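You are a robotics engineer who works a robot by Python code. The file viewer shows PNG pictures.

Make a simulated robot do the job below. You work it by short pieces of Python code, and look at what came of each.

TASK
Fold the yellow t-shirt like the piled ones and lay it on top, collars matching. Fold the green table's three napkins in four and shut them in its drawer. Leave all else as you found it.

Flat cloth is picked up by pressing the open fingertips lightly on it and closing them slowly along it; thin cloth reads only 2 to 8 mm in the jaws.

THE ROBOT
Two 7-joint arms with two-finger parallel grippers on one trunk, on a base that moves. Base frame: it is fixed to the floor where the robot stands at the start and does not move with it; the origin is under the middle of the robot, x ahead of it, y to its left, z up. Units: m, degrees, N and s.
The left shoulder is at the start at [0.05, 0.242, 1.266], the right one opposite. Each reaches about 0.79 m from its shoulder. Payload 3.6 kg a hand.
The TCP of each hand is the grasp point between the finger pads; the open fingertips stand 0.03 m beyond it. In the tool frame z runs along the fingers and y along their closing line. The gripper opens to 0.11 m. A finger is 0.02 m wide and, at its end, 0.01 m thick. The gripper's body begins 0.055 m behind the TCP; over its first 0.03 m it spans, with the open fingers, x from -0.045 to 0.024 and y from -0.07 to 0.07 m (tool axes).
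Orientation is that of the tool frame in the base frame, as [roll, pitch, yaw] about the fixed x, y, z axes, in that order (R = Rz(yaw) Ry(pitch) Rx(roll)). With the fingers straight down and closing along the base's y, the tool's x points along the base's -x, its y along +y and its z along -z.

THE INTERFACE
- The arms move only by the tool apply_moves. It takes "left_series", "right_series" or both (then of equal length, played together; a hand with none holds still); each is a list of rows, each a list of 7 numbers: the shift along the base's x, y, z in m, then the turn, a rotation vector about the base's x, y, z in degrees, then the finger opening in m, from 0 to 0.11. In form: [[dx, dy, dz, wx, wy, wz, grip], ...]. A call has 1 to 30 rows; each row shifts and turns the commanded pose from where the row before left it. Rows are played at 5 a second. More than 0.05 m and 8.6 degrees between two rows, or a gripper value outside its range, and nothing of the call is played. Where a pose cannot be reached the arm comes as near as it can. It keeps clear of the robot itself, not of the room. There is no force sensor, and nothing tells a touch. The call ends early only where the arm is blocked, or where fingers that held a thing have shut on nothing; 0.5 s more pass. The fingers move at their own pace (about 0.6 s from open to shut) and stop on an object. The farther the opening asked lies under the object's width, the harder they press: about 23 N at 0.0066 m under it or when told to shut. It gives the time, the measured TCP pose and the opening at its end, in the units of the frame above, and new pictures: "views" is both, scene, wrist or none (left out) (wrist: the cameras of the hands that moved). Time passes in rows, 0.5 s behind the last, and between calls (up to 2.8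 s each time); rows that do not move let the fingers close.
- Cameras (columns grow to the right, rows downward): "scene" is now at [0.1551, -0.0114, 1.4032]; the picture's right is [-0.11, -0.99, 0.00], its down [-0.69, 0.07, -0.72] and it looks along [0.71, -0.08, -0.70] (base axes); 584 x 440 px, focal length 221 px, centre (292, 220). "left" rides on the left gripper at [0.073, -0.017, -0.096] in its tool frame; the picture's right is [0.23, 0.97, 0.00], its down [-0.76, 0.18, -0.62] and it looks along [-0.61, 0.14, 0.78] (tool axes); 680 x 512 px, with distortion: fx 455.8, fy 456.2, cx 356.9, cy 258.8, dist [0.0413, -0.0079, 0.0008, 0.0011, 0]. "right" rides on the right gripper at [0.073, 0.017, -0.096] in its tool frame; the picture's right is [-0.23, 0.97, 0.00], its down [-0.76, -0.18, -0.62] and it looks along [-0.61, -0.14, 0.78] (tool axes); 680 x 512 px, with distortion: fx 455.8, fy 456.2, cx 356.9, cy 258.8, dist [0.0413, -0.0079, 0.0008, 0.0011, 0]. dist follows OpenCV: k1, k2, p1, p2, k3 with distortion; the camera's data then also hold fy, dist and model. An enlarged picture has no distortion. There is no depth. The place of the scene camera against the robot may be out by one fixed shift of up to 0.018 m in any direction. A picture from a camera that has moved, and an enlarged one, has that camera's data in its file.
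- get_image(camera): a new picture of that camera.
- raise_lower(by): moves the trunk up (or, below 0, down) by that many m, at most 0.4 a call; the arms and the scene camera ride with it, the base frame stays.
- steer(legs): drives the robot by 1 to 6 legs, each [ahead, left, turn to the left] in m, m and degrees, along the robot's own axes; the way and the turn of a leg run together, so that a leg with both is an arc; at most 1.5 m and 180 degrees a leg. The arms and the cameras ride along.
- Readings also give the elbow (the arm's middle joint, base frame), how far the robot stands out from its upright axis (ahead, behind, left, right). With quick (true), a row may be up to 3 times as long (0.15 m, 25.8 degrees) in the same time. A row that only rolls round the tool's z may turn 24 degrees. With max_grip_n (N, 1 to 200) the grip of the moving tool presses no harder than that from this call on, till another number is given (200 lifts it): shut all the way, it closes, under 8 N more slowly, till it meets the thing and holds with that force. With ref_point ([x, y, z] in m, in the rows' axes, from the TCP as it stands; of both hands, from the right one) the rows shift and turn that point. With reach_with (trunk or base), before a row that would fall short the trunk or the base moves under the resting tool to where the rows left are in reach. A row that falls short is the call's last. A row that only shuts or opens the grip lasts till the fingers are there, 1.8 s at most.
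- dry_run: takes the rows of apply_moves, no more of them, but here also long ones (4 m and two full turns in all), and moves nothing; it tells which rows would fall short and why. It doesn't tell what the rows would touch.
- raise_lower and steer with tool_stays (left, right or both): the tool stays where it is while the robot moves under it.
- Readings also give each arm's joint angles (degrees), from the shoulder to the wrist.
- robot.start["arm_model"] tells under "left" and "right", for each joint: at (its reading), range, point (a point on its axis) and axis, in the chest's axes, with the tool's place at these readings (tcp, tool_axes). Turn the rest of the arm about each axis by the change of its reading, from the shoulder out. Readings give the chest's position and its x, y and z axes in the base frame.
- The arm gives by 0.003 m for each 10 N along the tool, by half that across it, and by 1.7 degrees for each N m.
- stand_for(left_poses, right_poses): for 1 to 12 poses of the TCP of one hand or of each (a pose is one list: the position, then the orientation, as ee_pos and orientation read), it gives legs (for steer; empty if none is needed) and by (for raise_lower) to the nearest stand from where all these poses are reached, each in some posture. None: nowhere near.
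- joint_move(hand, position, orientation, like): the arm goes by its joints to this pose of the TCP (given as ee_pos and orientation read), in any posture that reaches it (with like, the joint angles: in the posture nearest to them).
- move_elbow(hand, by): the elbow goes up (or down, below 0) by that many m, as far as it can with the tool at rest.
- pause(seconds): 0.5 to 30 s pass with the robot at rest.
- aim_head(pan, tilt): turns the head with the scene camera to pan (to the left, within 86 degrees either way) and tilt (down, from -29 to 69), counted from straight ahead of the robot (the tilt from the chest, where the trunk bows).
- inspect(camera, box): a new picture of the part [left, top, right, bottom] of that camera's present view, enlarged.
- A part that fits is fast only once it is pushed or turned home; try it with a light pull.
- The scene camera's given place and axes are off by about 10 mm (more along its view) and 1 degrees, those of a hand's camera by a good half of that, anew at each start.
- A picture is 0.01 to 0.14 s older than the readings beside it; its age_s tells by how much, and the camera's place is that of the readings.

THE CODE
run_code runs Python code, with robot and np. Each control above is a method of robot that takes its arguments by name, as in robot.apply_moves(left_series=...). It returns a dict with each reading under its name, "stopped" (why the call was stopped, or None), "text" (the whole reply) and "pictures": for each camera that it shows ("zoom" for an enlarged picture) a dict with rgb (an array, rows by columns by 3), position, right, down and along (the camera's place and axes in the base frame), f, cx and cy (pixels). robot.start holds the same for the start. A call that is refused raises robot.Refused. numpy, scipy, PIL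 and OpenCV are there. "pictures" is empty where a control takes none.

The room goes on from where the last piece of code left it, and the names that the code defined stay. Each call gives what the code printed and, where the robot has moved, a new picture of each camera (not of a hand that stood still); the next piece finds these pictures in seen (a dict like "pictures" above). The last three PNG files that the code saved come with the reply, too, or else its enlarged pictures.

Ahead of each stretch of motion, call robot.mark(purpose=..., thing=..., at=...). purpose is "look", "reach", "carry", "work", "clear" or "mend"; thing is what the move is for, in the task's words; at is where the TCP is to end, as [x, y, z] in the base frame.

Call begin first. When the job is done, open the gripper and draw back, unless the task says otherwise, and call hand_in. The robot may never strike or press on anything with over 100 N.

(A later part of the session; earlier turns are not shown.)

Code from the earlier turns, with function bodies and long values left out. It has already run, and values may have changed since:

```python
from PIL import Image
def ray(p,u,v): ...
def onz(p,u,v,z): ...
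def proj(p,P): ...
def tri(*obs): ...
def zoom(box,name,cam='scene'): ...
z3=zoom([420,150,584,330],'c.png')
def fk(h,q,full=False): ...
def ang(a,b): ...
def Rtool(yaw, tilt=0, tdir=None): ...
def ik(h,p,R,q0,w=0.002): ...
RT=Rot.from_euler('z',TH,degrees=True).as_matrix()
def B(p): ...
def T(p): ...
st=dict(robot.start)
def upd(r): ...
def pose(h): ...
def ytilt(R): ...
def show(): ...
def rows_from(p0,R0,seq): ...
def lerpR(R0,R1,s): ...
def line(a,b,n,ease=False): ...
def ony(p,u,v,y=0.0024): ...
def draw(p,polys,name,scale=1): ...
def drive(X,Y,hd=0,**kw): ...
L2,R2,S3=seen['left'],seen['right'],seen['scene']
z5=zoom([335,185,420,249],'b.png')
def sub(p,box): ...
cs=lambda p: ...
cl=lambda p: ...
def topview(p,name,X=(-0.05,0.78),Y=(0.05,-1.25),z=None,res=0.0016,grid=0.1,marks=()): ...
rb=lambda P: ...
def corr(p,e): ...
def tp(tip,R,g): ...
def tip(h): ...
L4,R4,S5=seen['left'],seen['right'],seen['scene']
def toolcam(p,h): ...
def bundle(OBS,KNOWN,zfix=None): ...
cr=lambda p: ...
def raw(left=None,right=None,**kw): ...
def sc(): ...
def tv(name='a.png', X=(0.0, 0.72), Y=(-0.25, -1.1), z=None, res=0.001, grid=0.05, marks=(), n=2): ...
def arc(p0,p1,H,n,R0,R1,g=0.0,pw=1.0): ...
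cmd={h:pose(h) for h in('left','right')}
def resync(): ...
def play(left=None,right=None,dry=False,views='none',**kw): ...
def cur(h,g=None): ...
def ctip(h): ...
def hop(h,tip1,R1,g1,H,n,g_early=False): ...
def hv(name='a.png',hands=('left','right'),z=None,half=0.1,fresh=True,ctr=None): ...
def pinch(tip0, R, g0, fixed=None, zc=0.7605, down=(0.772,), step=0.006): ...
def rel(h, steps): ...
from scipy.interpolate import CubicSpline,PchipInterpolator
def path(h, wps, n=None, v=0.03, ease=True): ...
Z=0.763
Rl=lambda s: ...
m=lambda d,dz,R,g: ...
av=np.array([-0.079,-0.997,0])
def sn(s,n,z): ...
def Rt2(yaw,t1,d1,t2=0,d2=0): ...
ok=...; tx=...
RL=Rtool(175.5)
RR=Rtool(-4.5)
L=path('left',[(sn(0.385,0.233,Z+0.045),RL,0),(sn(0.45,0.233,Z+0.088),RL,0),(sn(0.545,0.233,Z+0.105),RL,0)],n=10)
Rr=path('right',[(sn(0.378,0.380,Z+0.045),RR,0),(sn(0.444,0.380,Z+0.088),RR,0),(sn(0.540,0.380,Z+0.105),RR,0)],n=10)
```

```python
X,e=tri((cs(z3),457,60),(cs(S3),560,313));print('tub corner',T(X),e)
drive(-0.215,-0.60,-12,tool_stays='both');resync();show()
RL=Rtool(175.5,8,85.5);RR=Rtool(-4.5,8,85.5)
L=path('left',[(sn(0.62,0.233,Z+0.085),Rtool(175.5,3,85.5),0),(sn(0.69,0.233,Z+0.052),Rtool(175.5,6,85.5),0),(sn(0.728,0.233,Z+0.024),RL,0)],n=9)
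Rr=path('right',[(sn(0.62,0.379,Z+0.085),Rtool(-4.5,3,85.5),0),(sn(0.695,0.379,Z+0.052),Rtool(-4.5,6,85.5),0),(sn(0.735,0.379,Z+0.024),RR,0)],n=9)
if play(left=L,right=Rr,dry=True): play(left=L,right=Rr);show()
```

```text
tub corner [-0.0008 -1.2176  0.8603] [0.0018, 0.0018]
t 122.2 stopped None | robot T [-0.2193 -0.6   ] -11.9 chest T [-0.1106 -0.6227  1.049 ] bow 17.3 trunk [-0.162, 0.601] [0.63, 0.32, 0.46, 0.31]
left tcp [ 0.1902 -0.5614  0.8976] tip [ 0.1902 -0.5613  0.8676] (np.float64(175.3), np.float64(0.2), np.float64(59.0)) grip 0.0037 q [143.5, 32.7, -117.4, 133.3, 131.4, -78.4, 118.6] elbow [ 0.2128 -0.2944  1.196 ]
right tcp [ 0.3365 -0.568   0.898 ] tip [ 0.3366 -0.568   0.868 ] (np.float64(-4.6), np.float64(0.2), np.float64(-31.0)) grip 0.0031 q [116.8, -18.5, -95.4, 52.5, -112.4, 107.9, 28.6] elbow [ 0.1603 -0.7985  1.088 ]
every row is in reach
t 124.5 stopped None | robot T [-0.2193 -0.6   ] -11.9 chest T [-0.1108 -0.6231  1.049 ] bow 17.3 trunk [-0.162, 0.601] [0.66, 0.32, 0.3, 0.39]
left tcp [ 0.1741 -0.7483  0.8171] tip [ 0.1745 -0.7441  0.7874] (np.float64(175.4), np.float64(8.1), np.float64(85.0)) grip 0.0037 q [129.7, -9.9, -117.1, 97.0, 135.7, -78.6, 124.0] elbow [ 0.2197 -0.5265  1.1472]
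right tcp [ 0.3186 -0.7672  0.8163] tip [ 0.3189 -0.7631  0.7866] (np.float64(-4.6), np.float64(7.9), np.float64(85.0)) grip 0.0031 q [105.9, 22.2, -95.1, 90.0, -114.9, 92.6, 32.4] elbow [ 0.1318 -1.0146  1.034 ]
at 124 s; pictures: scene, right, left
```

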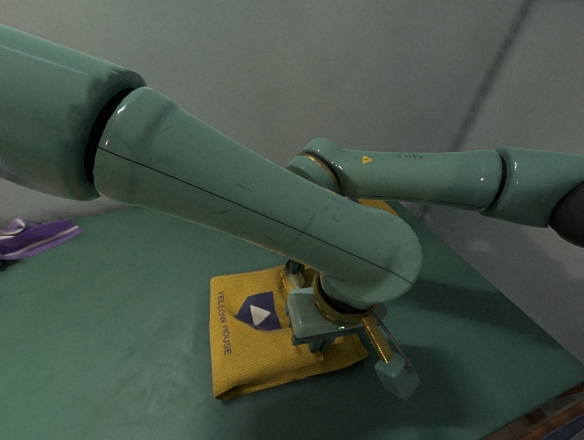

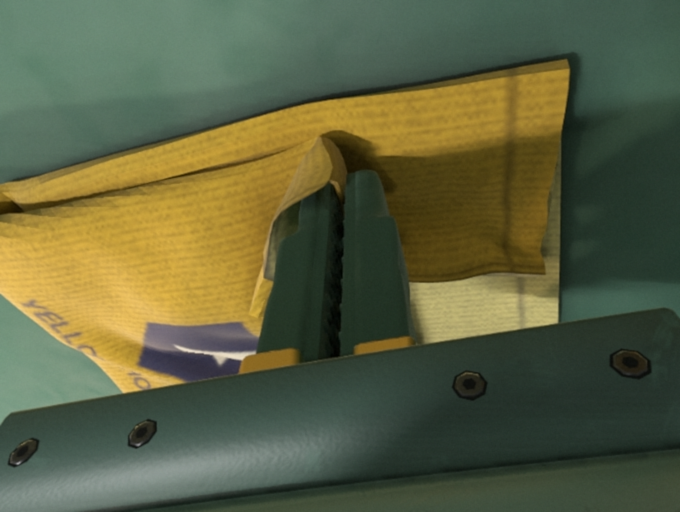

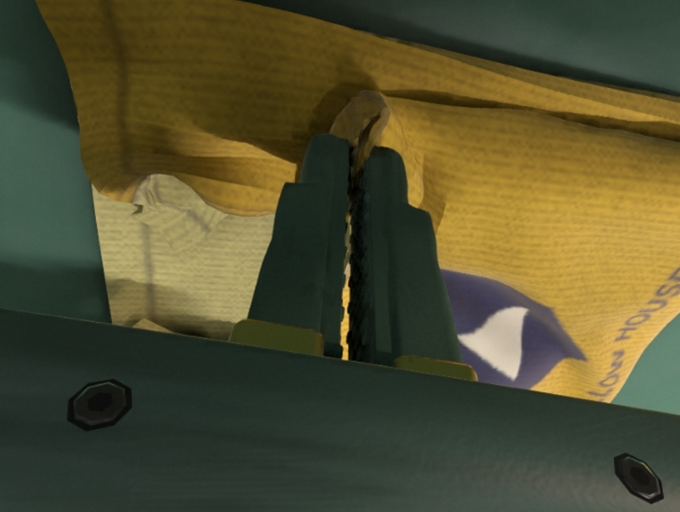

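```python
tv(X=(0.08,0.45),Y=(-0.5,-0.9),z=0.772,res=0.0007);zoom([200,245,380,405],'b.png');hv('c.png',z=0.772,half=0.12)
```

```text
at 125 s; pictures: a.png, b.png, c.png
```

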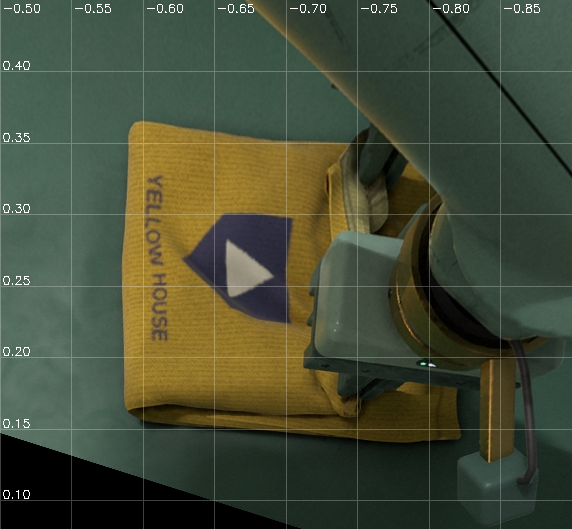

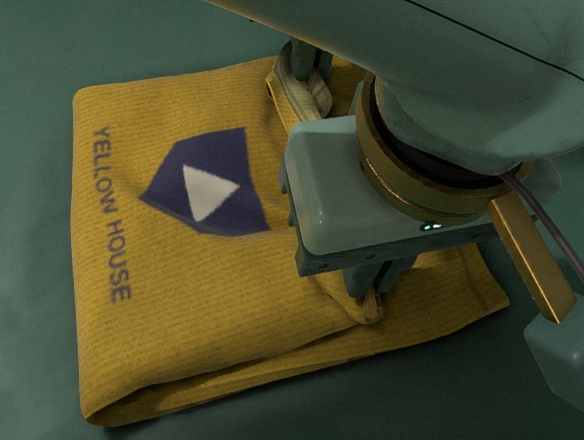

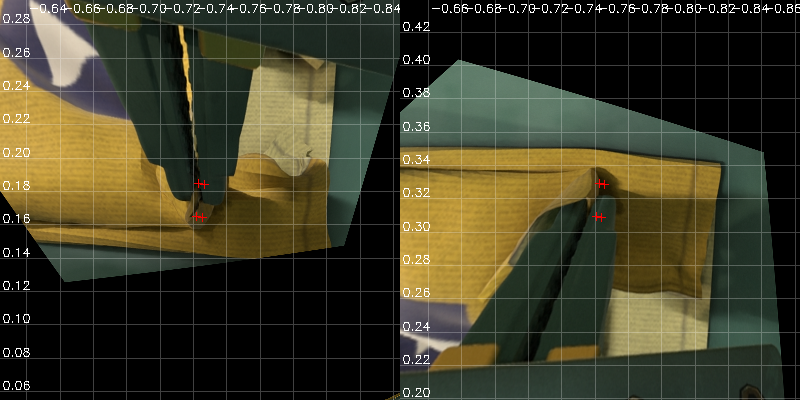

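```python
m=lambda d,dz,R,g:(d*av[0],d*av[1],dz,R,g)
sq={}
for h,yw in(('left',175.5),('right',-4.5)):
    Rk=lambda t:Rtool(yw,t,85.5)
    sq[h]=rel(h,[m(0.003,-0.004,None,0.0),m(0.006,-0.006,Rk(8),0.014),m(0.013,-0.007,Rk(6),0.028),m(0.026,-0.008,Rk(4),0.03),m(0.04,-0.008,Rk(2),0.03),m(0.054,-0.006,Rk(0),0.03),m(0.062,0.006,None,0.03),m(0.062,0.03,None,0.035)])
robot.mark(purpose='clear',thing='yellow t-shirt, collar end',at=B(sn(0.79,0.233,0.847)).tolist())
if play(**sq,dry=True): play(**sq);show();tv(X=(0.08,0.45),Y=(-0.5,-0.9),z=0.772,res=0.0007);zoom([200,245,400,405],'b.png');hv('c.png',z=0.772,half=0.12)
```

```text
every row is in reach
t 126.9 stopped None | robot T [-0.2193 -0.6   ] -11.9 chest T [-0.1108 -0.6237  1.0491] bow 17.3 trunk [-0.162, 0.601] [0.67, 0.32, 0.3, 0.42]
left tcp [ 0.1699 -0.8064  0.8475] tip [ 0.1699 -0.8063  0.8175] (np.float64(175.5), np.float64(0.2), np.float64(59.0)) grip 0.0354 q [129.5, -12.8, -111.4, 89.6, 135.9, -77.7, 122.4] elbow [ 0.2118 -0.5421  1.146 ]
right tcp [ 0.315  -0.8255  0.8472] tip [ 0.3149 -0.8254  0.8172] (np.float64(-4.6), np.float64(0.2), np.float64(149.0)) grip 0.0348 q [113.5, 26.6, -99.6, 91.9, -115.2, 99.9, 26.4] elbow [ 0.1175 -1.0349  1.0699]
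at 127 s; pictures: scene, right, left, a.png, b.png, c.png
```

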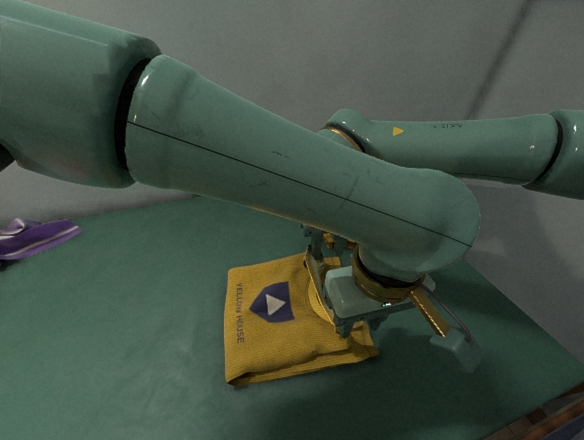

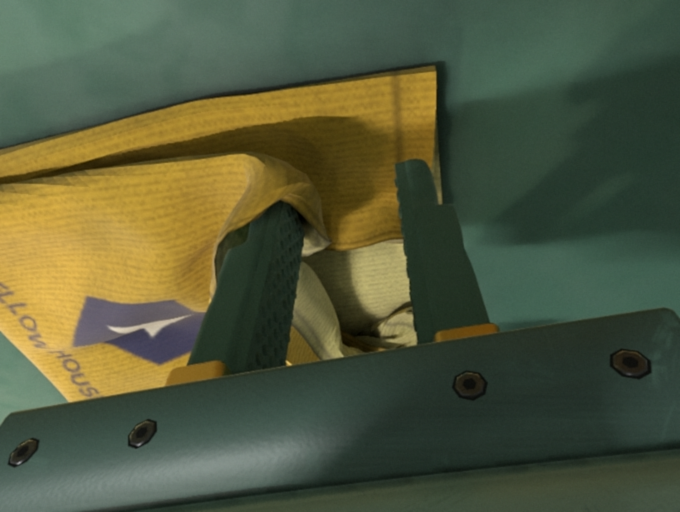

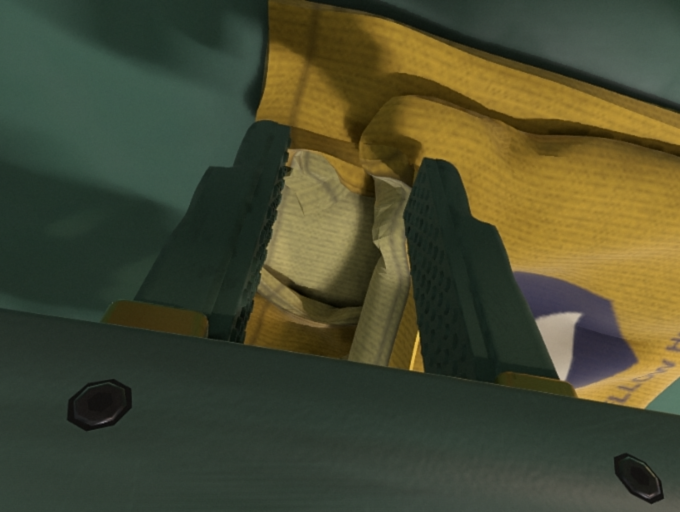

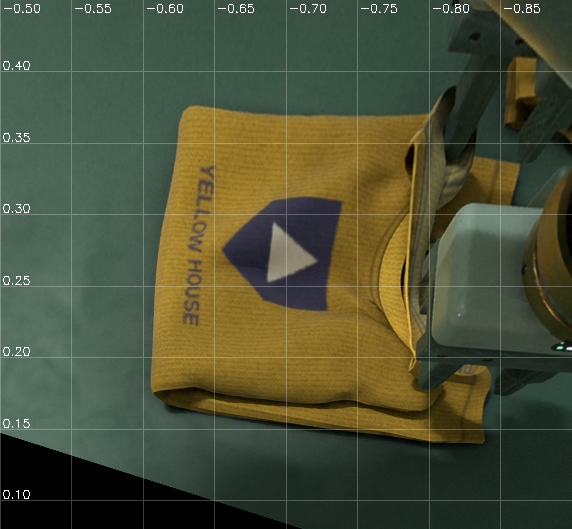

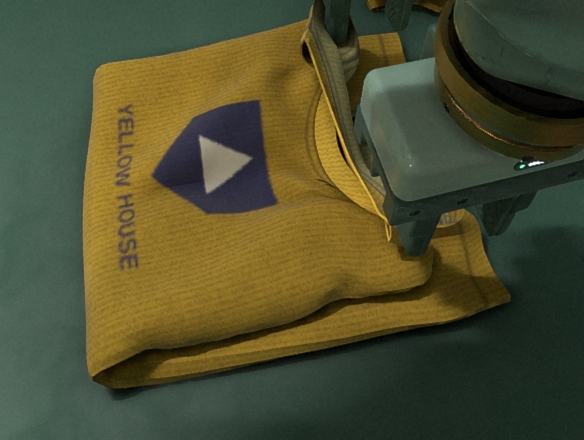

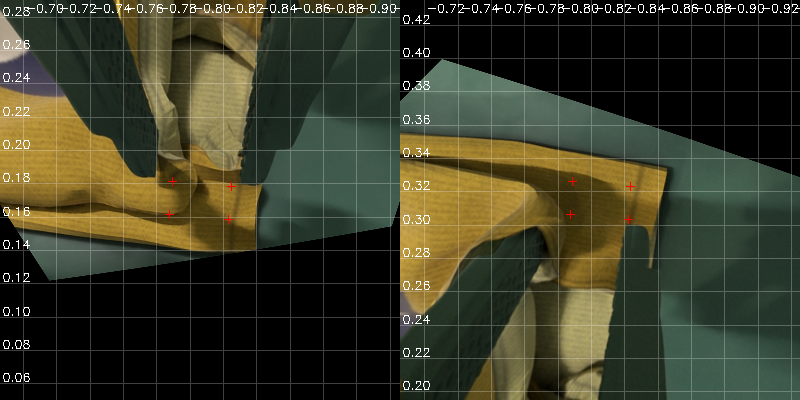

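```python
ra=zoom([170,130,400,330],'a.png','right');sa=zoom([285,215,365,300],'b.png');la=zoom([300,70,500,380],'c.png','left')
```

```text
at 127 s; pictures: a.png, b.png, c.png
```

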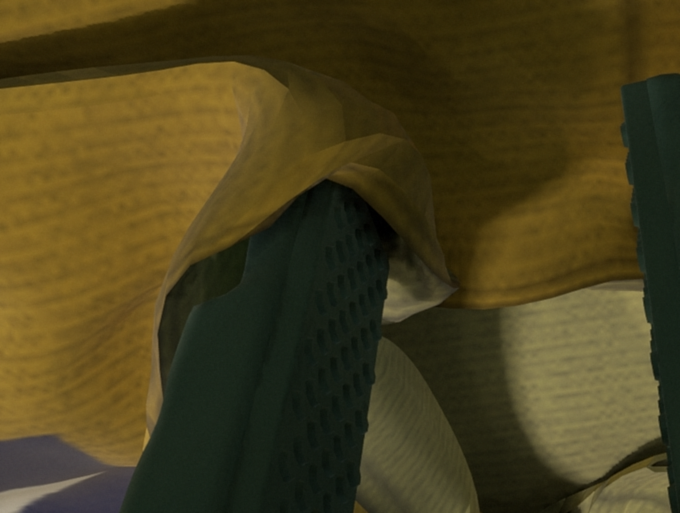

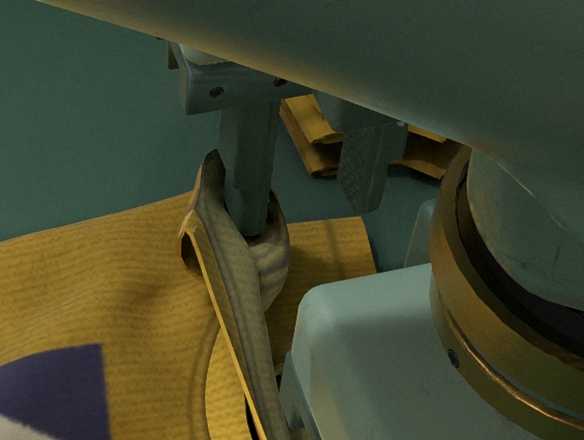

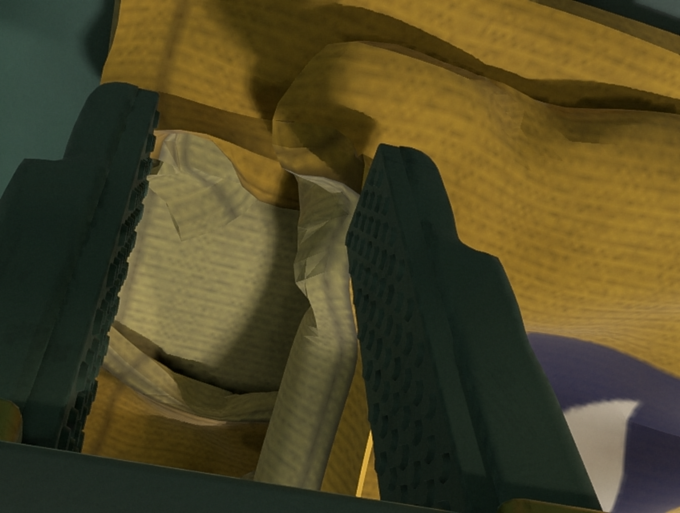

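```python
t0=ctip('right');Rk=lambda t:Rtool(-4.5,t,85.5)
Rr=[tp(t0+av*d+[0.002*i/6,0,dz],Rk(t),0.028) for i,(d,dz,t) in enumerate(((-0.001,-0.003,7),(-0.003,-0.007,15),(-0.005,-0.011,23),(-0.006,-0.015,31),(-0.007,-0.018,38),(-0.007,-0.02,43)))]
R=Rk(43);t1=Rr[-1][0]+0.03*R[:,2]
Rr+=[tp(t1+av*d+[0,0,dz],R,0.028) for d,dz in((0.007,0.005),(0.018,0.013),(0.03,0.022),(0.042,0.034))]
robot.mark(purpose='mend',thing='yellow t-shirt, free the finger from the shoulder',at=B(Rr[-1][0]).tolist())
if play(right=Rr,dry=True): play(right=Rr);show();tv(X=(0.08,0.45),Y=(-0.5,-0.9),z=0.772,res=0.0007);zoom([215,225,400,400],'b.png');zoom([200,0,520,400],'c.png','left')
```

```text
every row is in reach
t 129.3 stopped None | robot T [-0.2193 -0.6   ] -11.9 chest T [-0.1111 -0.6238  1.0492] bow 17.3 trunk [-0.162, 0.601] [0.69, 0.32, 0.3, 0.52]
left tcp [ 0.1696 -0.8064  0.8473] tip [ 0.1697 -0.8063  0.8173] (np.float64(175.5), np.float64(0.2), np.float64(59.0)) grip 0.0354 q [129.4, -12.8, -111.5, 89.6, 135.8, -77.6, 122.4] elbow [ 0.2118 -0.5421  1.146 ]
right tcp [ 0.3115 -0.8804  0.8537] tip [ 0.3129 -0.86    0.8318] (np.float64(-4.3), np.float64(43.0), np.float64(86.0)) grip 0.0277 q [92.0, 47.7, -76.5, 88.6, -86.4, 83.5, 1.7] elbow [ 0.0333 -1.1173  0.9889]
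at 130 s; pictures: scene, right, a.png, b.png, c.png
```

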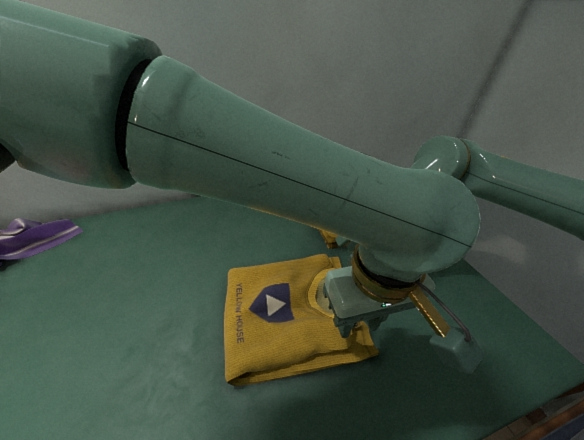

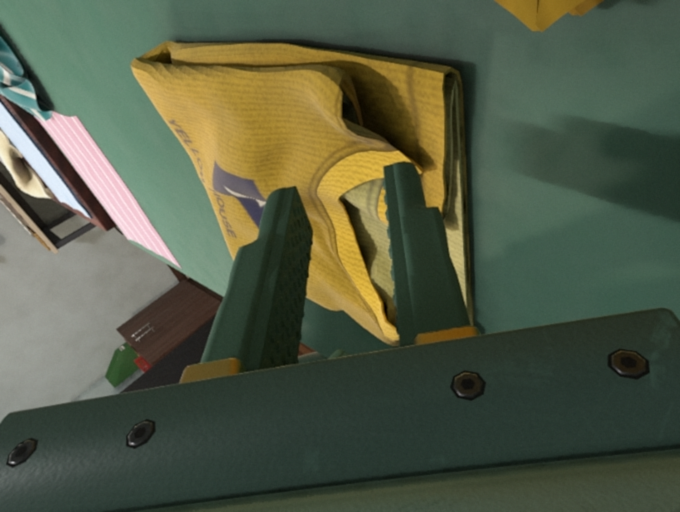

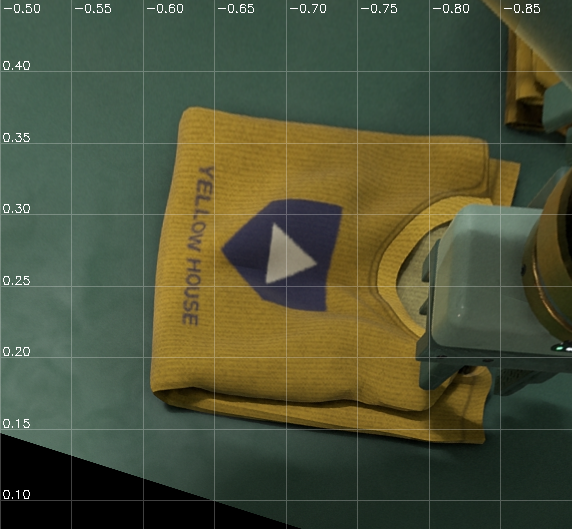

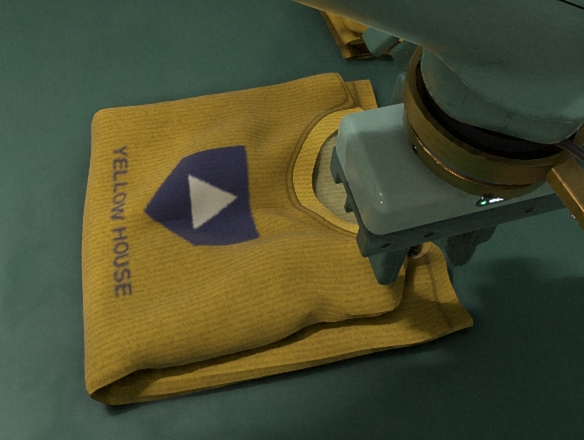

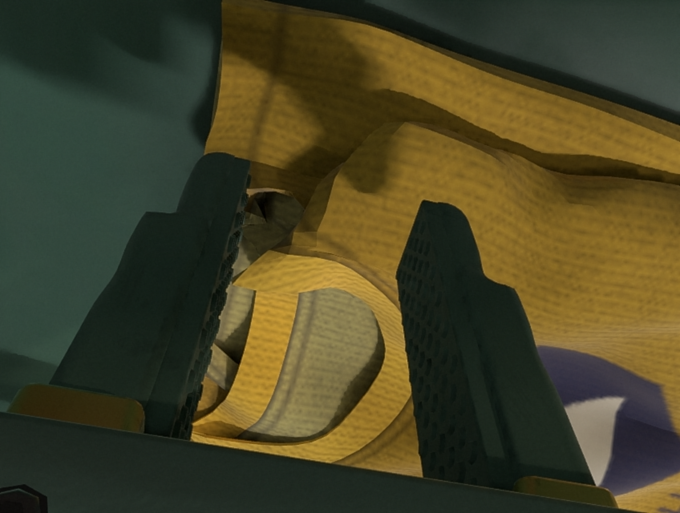

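```python
robot.mark(purpose='reach',thing='folded yellow t-shirt, collar end',at=B([0.178,-0.80,0.795]).tolist())
drive(-0.203,-0.615,-25,tool_stays='both');resync();show()
PA=83.5
pa=np.array([np.cos(np.radians(PA)),np.sin(np.radians(PA)),0])
RL=Rtool(PA+90,4.5,PA);RR=Rtool(PA-90,4.5,PA)
L=path('left',[([0.177,-0.803,0.812],RL,0.054)],n=6,ease=False);Rr=path('right',[([0.317,-0.825,0.812],RR,0.054)],n=6,ease=False)
if play(left=L,right=Rr,dry=True): play(left=L,right=Rr);show();hv('a.png',z=0.768);hv('b.png',z=0.78)
```

```text
t 132.1 stopped None | robot T [-0.1996 -0.6178] -25.0 chest T [-0.1027 -0.6619  1.0491] bow 17.3 trunk [-0.162, 0.601] [0.7, 0.31, 0.31, 0.42]
left tcp [ 0.1697 -0.8069  0.847 ] tip [ 0.1696 -0.8068  0.817 ] (np.float64(175.3), np.float64(0.3), np.float64(130.0)) grip 0.0354 q [135.2, 3.7, -117.2, 111.1, 129.8, -69.1, 133.9] elbow [ 0.2706 -0.5752  1.1779]
right tcp [ 0.3115 -0.881   0.8534] tip [ 0.3132 -0.8606  0.8315] (np.float64(-4.6), np.float64(43.1), np.float64(85.0)) grip 0.0277 q [94.9, 25.3, -79.3, 77.1, -88.4, 85.5, -0.3] elbow [ 0.0286 -1.1079  0.986 ]
every row is in reach
t 133.9 stopped None | robot T [-0.1997 -0.6178] -25.1 chest T [-0.1028 -0.6621  1.0491] bow 17.3 trunk [-0.162, 0.601] [0.66, 0.31, 0.31, 0.31]
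left tcp [ 0.1769 -0.8058  0.8415] tip [ 0.1772 -0.8034  0.8116] (np.float64(173.6), np.float64(4.6), np.float64(82.0)) grip 0.0543 q [134.5, 1.7, -118.2, 107.6, 133.8, -73.6, 131.1] elbow [ 0.267  -0.5865  1.1741]
right tcp [ 0.3168 -0.8278  0.8424] tip [ 0.3172 -0.8254  0.8125] (np.float64(-6.8), np.float64(4.6), np.float64(81.0)) grip 0.0539 q [111.8, 6.3, -98.6, 77.7, -109.8, 95.0, 23.3] elbow [ 0.0928 -1.027   1.0639]
at 134 s; pictures: scene, right, left, a.png, b.png
```

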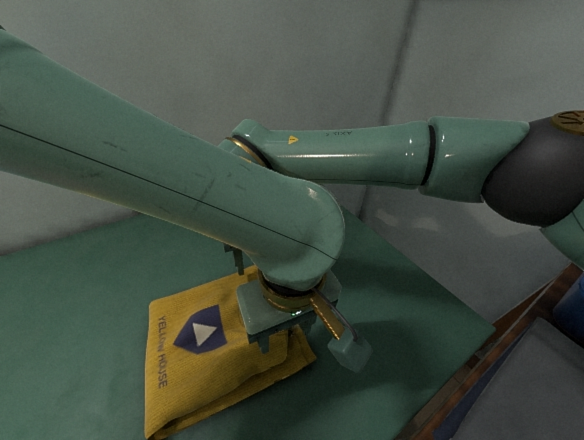

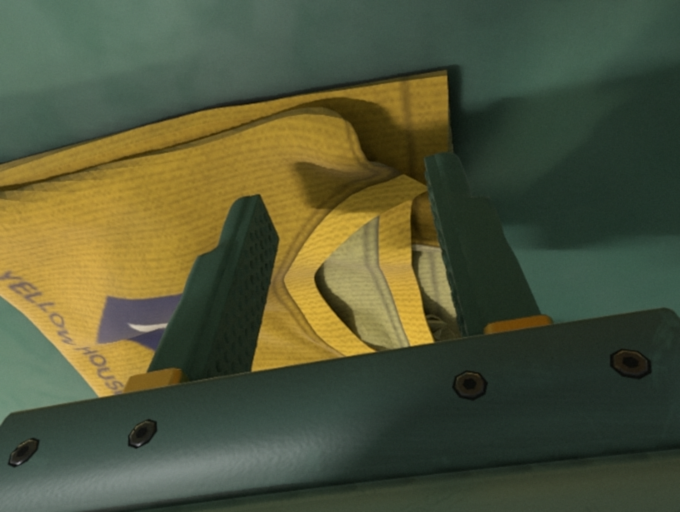

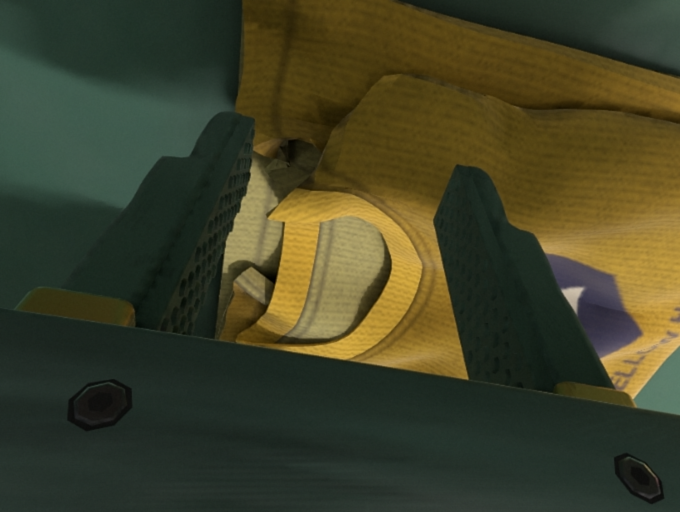

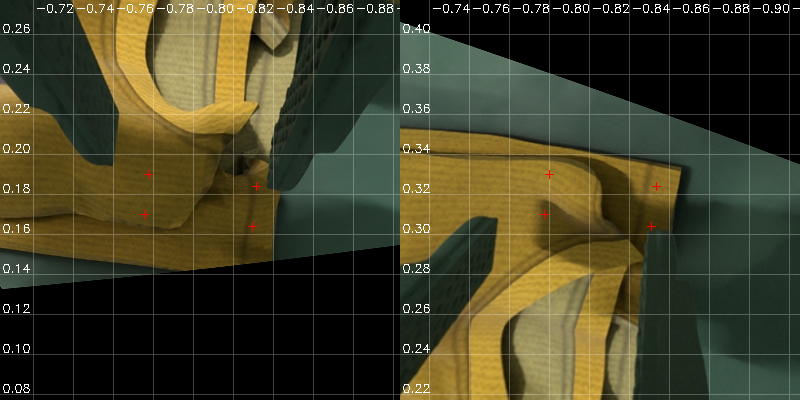

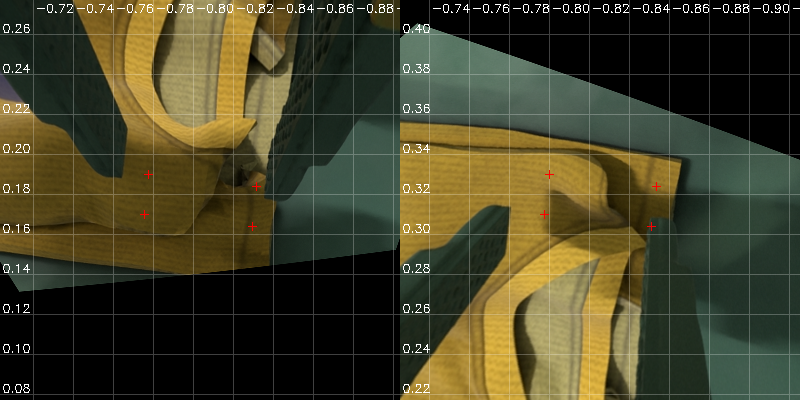

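```python
def pinch2(tip0,yaw,lean_dir,g0,zc,dh=0.004,down=(0.79,0.776),step=0.007,tmax=11):
    # lean_dir: heading toward the inner finger, which stays put; the outer finger is kept dh lower
    d=np.array([np.cos(np.radians(lean_dir)),np.sin(np.radians(lean_dir)),0]);x,y=tip0[:2]
    Rw=lambda w:Rtool(yaw,min(tmax,np.degrees(np.arcsin(min(1,dh/(w+0.01))))),lean_dir)
    out=[tp([x,y,z],Rw(g0),g0) for z in (*down,zc,zc)]
    n=int(np.ceil((g0-0.012)/step))
    for g in list(np.linspace(g0,0.012,n+1)[1:])+[0,0]:
        out.append(tp(np.array([x,y,zc])+d*(g0-max(g,0.007))/2,Rw(max(g,0.011)),g))
    return out
L=pinch2([0.176,-0.804],PA+90,PA,0.054,0.763);Rr=pinch2([0.318,-0.826],PA-90,PA,0.054,0.7645)
for S in(L,Rr):
    p,R,g=S[-1];S+=[(p+pa*a+[0,0,b],R,0) for a,b in((0.001,0.012),(0.005,0.032),(0.013,0.055))]
robot.mark(purpose='carry',thing='folded yellow t-shirt',at=B([0.40,-0.875,0.845]).tolist())
if play(left=L,right=Rr,dry=True): play(left=L,right=Rr);show();zoom([140,250,350,440],'a.png')
```

```text
every row is in reach
t 137.5 stopped None | robot T [-0.1997 -0.6178] -25.1 chest T [-0.1025 -0.6623  1.049 ] bow 17.3 trunk [-0.162, 0.601] [0.65, 0.31, 0.31, 0.3]
left tcp [ 0.18   -0.7741  0.8478] tip [ 0.1806 -0.7684  0.8183] (np.float64(173.6), np.float64(10.9), np.float64(83.0)) grip 0.0081 q [137.4, 2.4, -120.1, 110.1, 139.5, -78.0, 131.0] elbow [ 0.2634 -0.5798  1.1882]
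right tcp [ 0.3214 -0.7952  0.849 ] tip [ 0.322  -0.7895  0.8196] (np.float64(-6.4), np.float64(11.0), np.float64(84.0)) grip 0.0092 q [109.7, 4.7, -94.8, 76.4, -107.3, 92.4, 24.2] elbow [ 0.0968 -1.0188  1.0541]
at 138 s; pictures: scene, right, left, a.png
```

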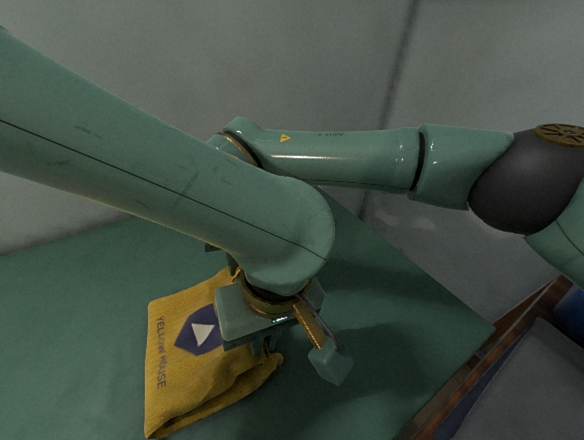

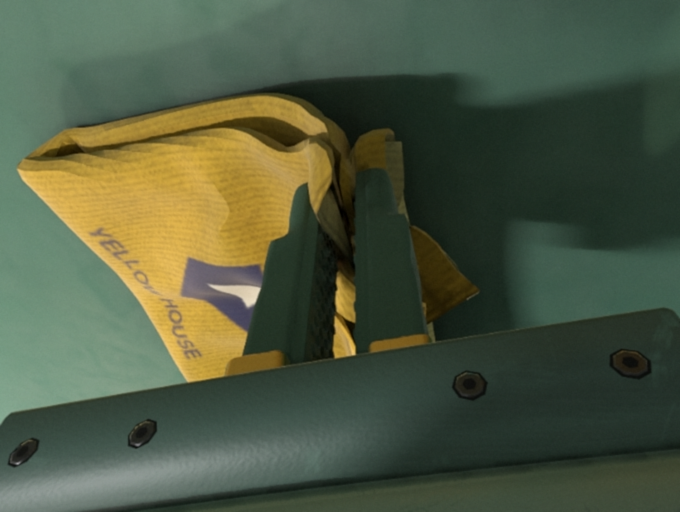

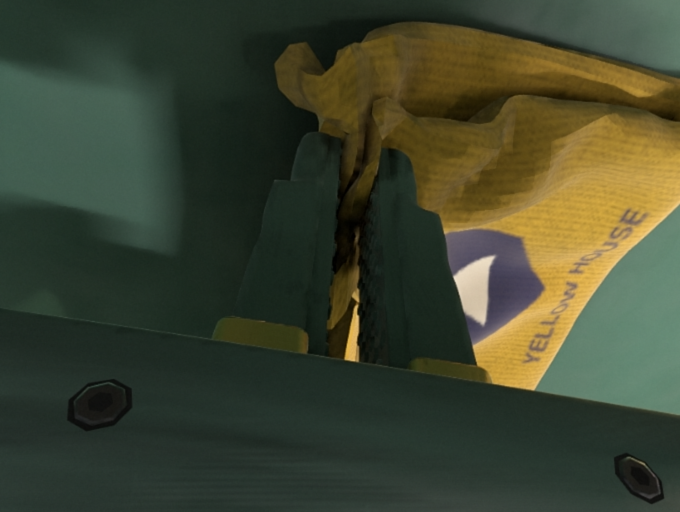

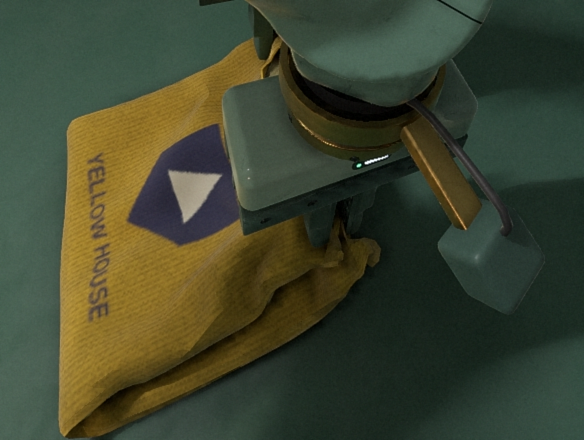

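```python
i1=topview(cs(S5),None,X=(0.3,0.65),Y=(-0.8,-1.1),z=0.80,res=0.001,grid=0.05);i2=topview(cs(z5),None,X=(0.3,0.65),Y=(-0.8,-1.1),z=0.80,res=0.001,grid=0.05)
Image.fromarray(np.hstack([i1,i2])).save('a.png')
HS=np.linalg.norm(ctip('left')-ctip('right'))/2;M0=(ctip('left')+ctip('right'))/2;dd=ctip('left')-ctip('right');ps0=np.degrees(np.arctan2(dd[1],dd[0]))%360-90;print(HS,M0,ps0)
def pair(M,ps,t,g=0,hs=None):
    l=np.array([-np.sin(np.radians(ps+(ps0-PA))),np.cos(np.radians(ps+(ps0-PA))),0])*(hs or HS)
    return tp(np.array(M)+l,Rtool(ps+90,t,ps),g),tp(np.array(M)-l,Rtool(ps-90,t,ps),g)
def keyed(K,n,ease=True):
    K=np.array(K,float);dl=np.maximum(np.linalg.norm(np.diff(K[:,:3],axis=0),axis=1),np.hypot(np.diff(K[:,3]),np.diff(K[:,4]))*0.0045)
    s=np.r_[0,np.cumsum(dl)];f=PchipInterpolator(s,K);u=np.arange(1,n+1)/n
    if ease: u=0.45*u+0.55*(3*u*u-2*u**3)
    o=[pair(k[:3],k[3],k[4]) for k in f(u*s[-1])];return [a for a,b in o],[b for a,b in o]
K=[[*M0,PA,11],[0.257,-0.735,0.895,PA,19],[0.28,-0.715,0.975,76,30],[0.365,-0.77,1.02,50,46],[0.48,-0.88,1.028,19,60],[0.572,-0.944,1.015,1.5,68]]
L,Rr=keyed(K,27)
play(left=L,right=Rr,dry=True)
```

```text
0.0718509742453086 [ 0.2511 -0.7787  0.8188] 81.19320730556473
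left hand would fall short: row 8, 9, 10, 11, 12 (row 8: joint 5 at its end (1 is at the shoulder); short by 0.024 m and 4.0 degrees; the last pose is in reach with the trunk moved by -0.05 m; with reach_with the robot looks for a place from which the rows are in reach)
at 140 s; pictures: scene, a.png
```

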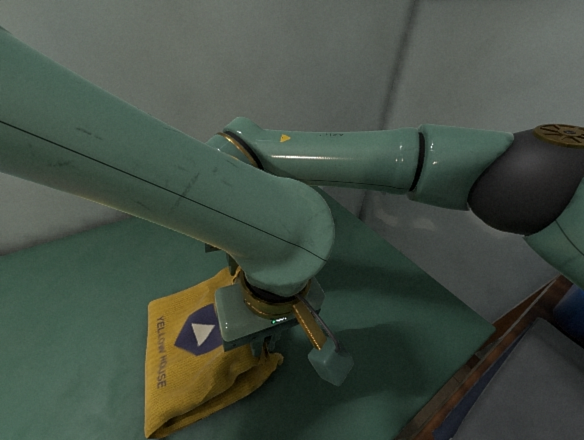

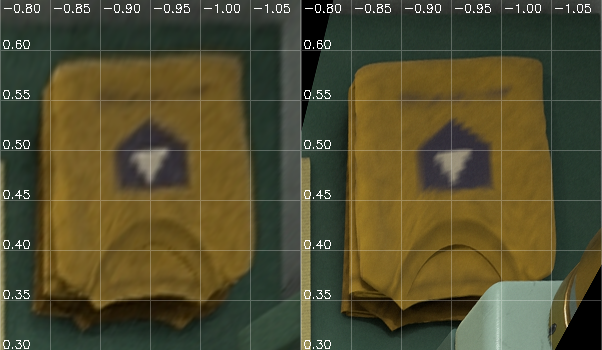

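```python
def tochest(p,R):
    C=np.array(st['chest axes']).T;u,_,vt=np.linalg.svd(C);C=u@vt
    return C.T@(B(p)-np.array(st['chest position'])),C.T@RT@R
def track(h,S,pr=3):
    q=np.array(st[h+'_joint angles'],float);out=[]
    for i,(p,R,g) in enumerate(S):
        q,e,a=ik(h,*tochest(p,R),q);out.append((e,a))
        if pr and (i%pr==0 or i==len(S)-1): print(h,i,q.round(0),round(e,4),round(a,1))
    return np.max(out,0)
for K in ([[*M0,PA,11],[0.262,-0.74,0.895,80,6],[0.30,-0.735,0.975,62,10],[0.38,-0.79,1.02,36,30],[0.48,-0.88,1.028,14,55],[0.565,-0.95,1.01,1,72]],
          [[*M0,PA,11],[0.265,-0.74,0.895,78,6],[0.31,-0.745,0.975,56,14],[0.39,-0.81,1.02,30,38],[0.48,-0.89,1.025,10,62],[0.565,-0.95,1.005,1,80]]):
    L,Rr=keyed(K,28)
    play(left=L,right=Rr,dry=True);track('left',L,4);track('right',Rr,4)
```

```text
every row is in reach
left 0 [ 139.    5. -119.  113.  139.  -78.  131.] 0.0 0.0
left 4 [ 146.   16. -116.  120.  143.  -81.  127.] 0.0 0.0
left 8 [ 152.   23. -112.  115.  157. -100.  109.] 0.0 0.0
left 12 [ 152.   19. -112.  102.  158. -118.   92.] 0.0 0.0
left 16 [ 145.   11. -110.   90.  141. -127.   77.] 0.0 0.0
left 20 [ 134.    7. -106.   80.  110. -124.   59.] 0.0 0.0
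left 24 [ 126.    3. -108.   69.   81. -106.   41.] 0.0 0.0
left 27 [ 123.   -0. -112.   59.   69.  -93.   35.] 0.0 0.0
right 0 [ 111.    3.  -95.   75. -107.   94.   25.] 0.0 0.0
right 4 [ 118.   -4.  -95.   68. -106.  101.   25.] 0.0 0.0
right 8 [ 126.   -6.  -91.   57. -103.  108.   30.] 0.0 0.0
right 12 [ 125.    1.  -85.   56. -104.  100.   46.] 0.0 0.0
right 16 [ 118.   12.  -78.   65. -110.   83.   67.] 0.0 0.0
right 20 [ 111.   18.  -73.   68. -121.   64.   85.] 0.0 0.0
right 24 [ 104.   17.  -70.   62. -133.   48.   97.] 0.0 0.0
right 27 [ 101.   13.  -68.   55. -138.   39.  102.] 0.0 0.0
every row is in reach
left 0 [ 139.    5. -119.  113.  139.  -78.  131.] 0.0 0.0
left 4 [ 146.   17. -116.  121.  143.  -81.  125.] 0.0 0.0
left 8 [ 151.   21. -112.  113.  155. -101.  107.] 0.0 0.0
left 12 [ 152.   16. -112.  102.  155. -118.   90.] 0.0 0.0
left 16 [ 146.    9. -111.   92.  137. -126.   78.] 0.0 0.0
left 20 [ 134.    7. -108.   85.  104. -123.   61.] 0.0 0.0
left 24 [ 126.    3. -113.   73.   76. -106.   47.] 0.0 0.0
left 27 [ 122.   -1. -118.   62.   63.  -95.   43.] 0.0 0.0
right 0 [ 111.    3.  -95.   75. -107.   94.   25.] 0.0 0.0
right 4 [ 119.   -4.  -94.   68. -106.  102.   26.] 0.0 0.0
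right 8 [ 124.   -3.  -90.   60. -104.  105.   35.] 0.0 0.0
right 12 [ 122.    7.  -83.   65. -106.   96.   54.] 0.0 0.0
right 16 [ 115.   18.  -75.   75. -115.   78.   76.] 0.0 0.0
right 20 [ 106.   23.  -71.   78. -131.   60.   96.] 0.0 0.0
right 24 [  98.   19.  -66.   69. -145.   43.  107.] 0.0 0.0
right 27 [  95.   14.  -63.   59. -150.   31.  110.] 0.0 0.0
at 145 s; pictures: scene
```

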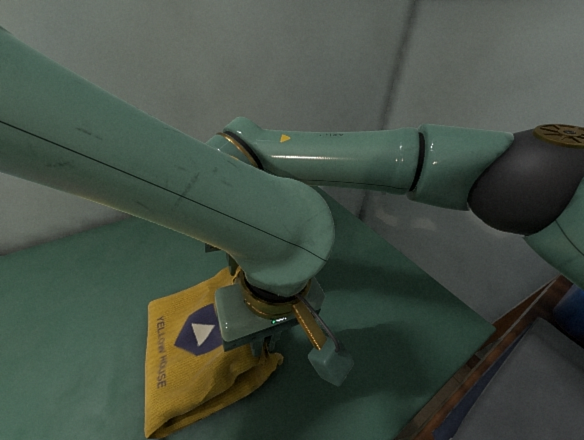

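```python
K=[[*M0,PA,11],[0.262,-0.74,0.895,80,6],[0.30,-0.735,0.975,62,10],[0.38,-0.79,1.02,36,28],[0.48,-0.885,1.03,14,50],[0.565,-0.95,1.02,1,64]]
L,Rr=keyed(K,30)
if play(left=L,right=Rr,dry=True): play(left=L,right=Rr);show()
```

```text
every row is in reach
t 151.8 stopped None | robot T [-0.1997 -0.6177] -25.0 chest T [-0.1022 -0.6621  1.0483] bow 17.3 trunk [-0.162, 0.601] [0.87, 0.31, 0.3, 0.34]
left tcp [ 0.5398 -0.8784  1.0332] tip [ 0.5667 -0.878   1.02  ] (np.float64(90.8), np.float64(63.8), np.float64(1.0)) grip 0.0075 q [121.3, 0.2, -101.4, 54.4, 73.0, -95.0, 24.3] elbow [ 0.281  -0.6047  1.113 ]
right tcp [ 0.536  -1.022   1.0329] tip [ 0.5629 -1.0216  1.0197] (np.float64(-89.2), np.float64(63.9), np.float64(1.0)) grip 0.0086 q [108.3, 10.3, -73.0, 46.9, -127.0, 46.9, 92.3] elbow [ 0.0826 -1.0469  1.057 ]
at 152 s; pictures: scene, right, left
```

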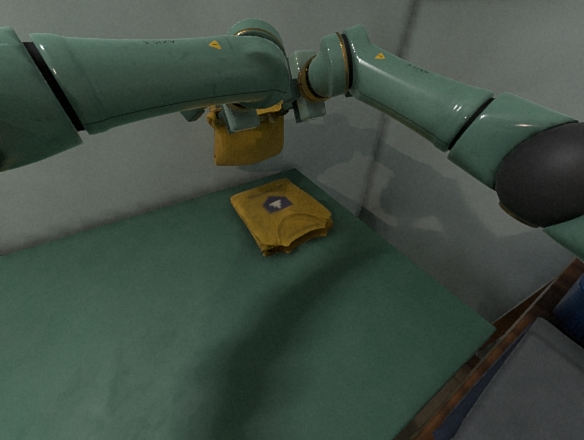

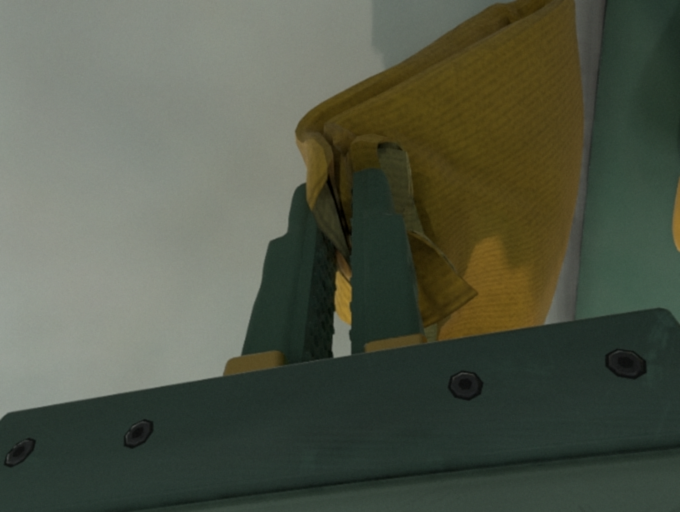

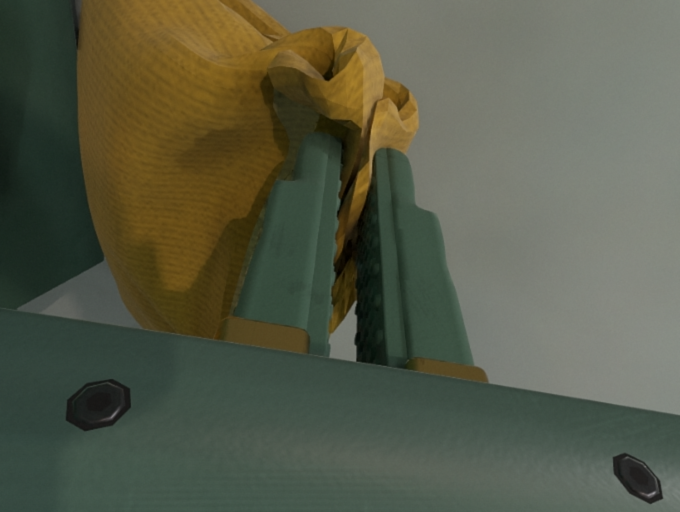

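```python
S=cs(seen['scene']);sa=zoom([195,90,345,265],'a.png')
def onY(p,u,v,Y):
    o,d=ray(p,u,v);o=T(o);d=RT.T@d;return o+d*(Y-o[1])/d[1]
print(onY(S,216,165,-0.857),onY(S,282,151,-1.047))
print(onY(cr(seen['right']),583,120,-0.99),onY(cr(seen['right']),555,300,-0.9),onY(cl(seen['left']),80,130,-0.92),onY(cl(seen['left']),130,315,-1.03))
print([T(onz(S,u,v,0.80)) for u,v in((230,197),(287,178),(333,213),(262,243))])
```

```text
[ 0.6765 -0.857   0.854 ] [ 0.6246 -1.047   0.8718]
[ 0.5891 -0.99    0.8874] [ 0.5716 -0.9     0.9164] [ 0.5776 -0.92    0.8973] [ 0.5864 -1.03    0.9061]
[array([ 0.5808, -0.8555,  0.8   ]), array([ 0.5866, -1.041 ,  0.8   ]), array([ 0.3789, -1.0563,  0.8   ]), array([ 0.3781, -0.8587,  0.8   ])]
at 154 s; pictures: a.png
```

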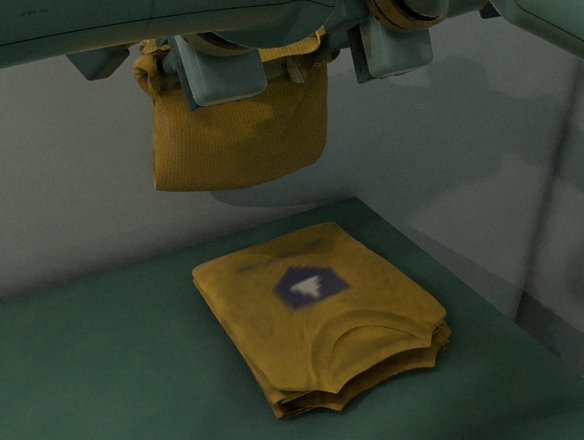

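```python
K=[[0.565,-0.95,1.02,1,64],[0.535,-0.95,0.995,1,63],[0.512,-0.95,0.963,1,60],[0.473,-0.9505,0.932,1,52],[0.439,-0.951,0.893,1,40],[0.417,-0.9515,0.853,1,27],[0.407,-0.952,0.82,1,17]]
L,Rr=keyed(K,18)
if play(left=L,right=Rr,dry=True): play(left=L,right=Rr);show();zoom([205,150,365,280],'a.png');hv('b.png',z=0.80,half=0.12)
```

```text
every row is in reach
t 157.7 stopped None | robot T [-0.1997 -0.6178] -25.0 chest T [-0.103  -0.6619  1.0495] bow 17.3 trunk [-0.162, 0.601] [0.76, 0.31, 0.3, 0.38]
left tcp [ 0.3997 -0.8808  0.849 ] tip [ 0.4086 -0.8807  0.8203] (np.float64(91.0), np.float64(17.2), np.float64(1.0)) grip 0.0068 q [106.8, 2.7, -91.8, 63.6, 106.5, -105.6, 31.1] elbow [ 0.2942 -0.5964  1.0399]
right tcp [ 0.3958 -1.0234  0.8503] tip [ 0.4047 -1.0233  0.8216] (np.float64(-89.1), np.float64(17.2), np.float64(1.0)) grip 0.0079 q [106.2, 19.0, -90.4, 62.0, -120.9, 86.1, 82.8] elbow [ 0.0559 -1.0846  1.0379]
at 158 s; pictures: scene, right, left, a.png, b.png
```

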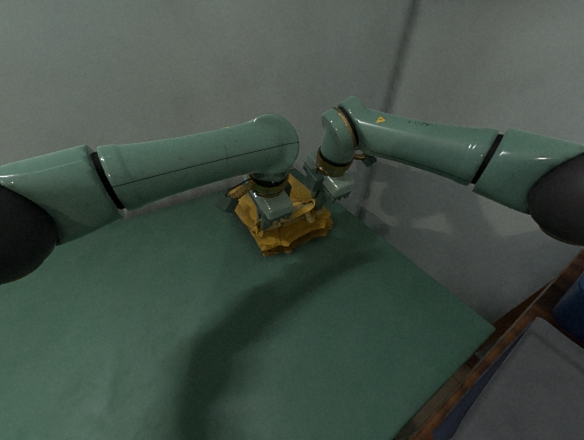

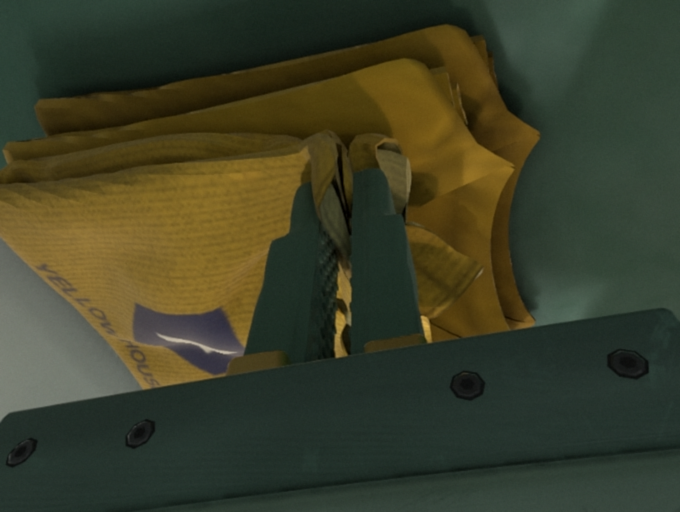

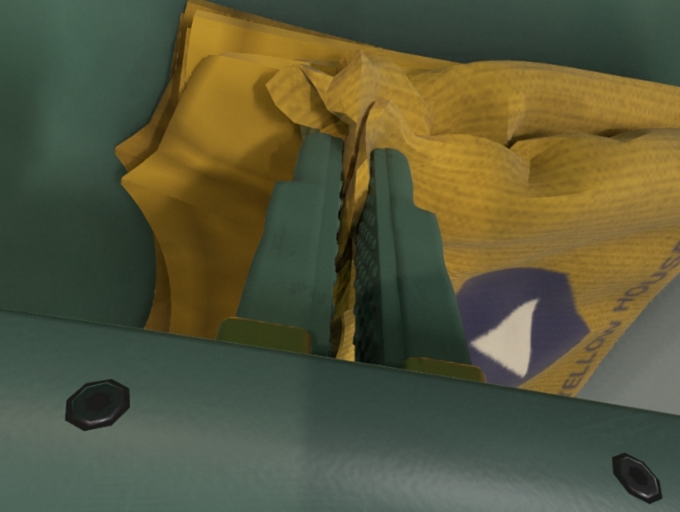

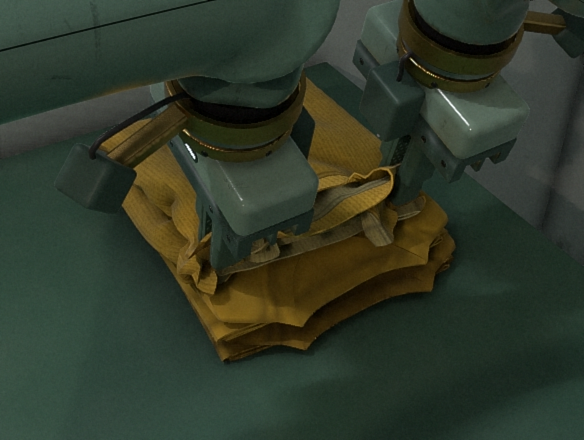

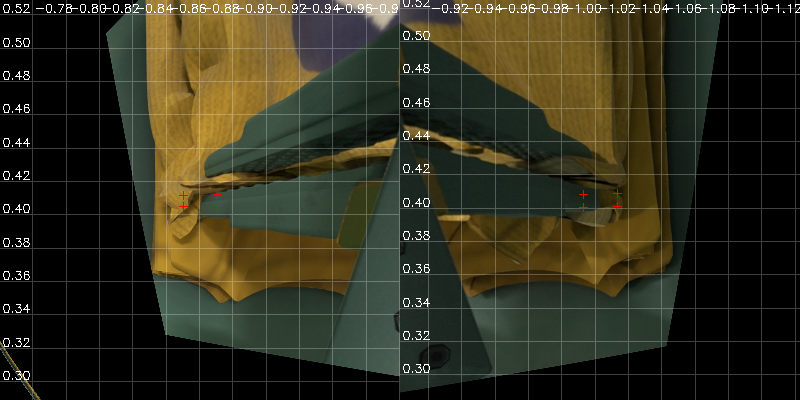

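```python
sa=sub(seen['scene'],[205,150,365,280]);Lp,Rp=cl(seen['left']),cr(seen['right'])
for n,obs in (('left tip',[(Lp,122,181),(cs(sa),303,326)]),('left tip 2',[(Lp,122,181),(Rp,510,332)]),('right tip',[(Rp,515,167),(cs(sa),421,248)]),('left shoulder',[(Lp,205,57),(cs(sa),228,322)])):
    X,e=tri(*obs);print(n,T(X),e)
for z in(0.815,0.825): print(T(onz(cs(sa),303,80,z)),T(onz(cs(sa),104,142,z)),T(onz(Rp,0,225,z)),T(onz(Rp,140,388,z)),T(onz(Lp,679,245,z)))
print('pile far R',T(onz(Rp,5,150,0.795)))
```

```text
left tip [ 0.3475 -0.9076  0.7913] [0.0005, 0.0005]
left tip 2 [ 0.3522 -0.915   0.781 ] [0.0058, 0.0058]
right tip [ 0.3581 -1.0154  0.7973] [0.0049, 0.0049]
left shoulder [ 0.3697 -0.8644  0.7982] [0.0001, 0.0001]
[ 0.5862 -1.0455  0.815 ] [ 0.5839 -0.8576  0.815 ] [ 0.6031 -1.0093  0.815 ] [ 0.6059 -0.8664  0.815 ] [ 0.5766 -0.9083  0.815 ]
[ 0.571  -1.0369  0.825 ] [ 0.5687 -0.8544  0.825 ] [ 0.5827 -1.0166  0.825 ] [ 0.5854 -0.8851  0.825 ] [ 0.5577 -0.9007  0.825 ]
pile far R [ 0.592  -1.0401  0.795 ]
at 158 s; pictures: none, as the robot has not moved
```

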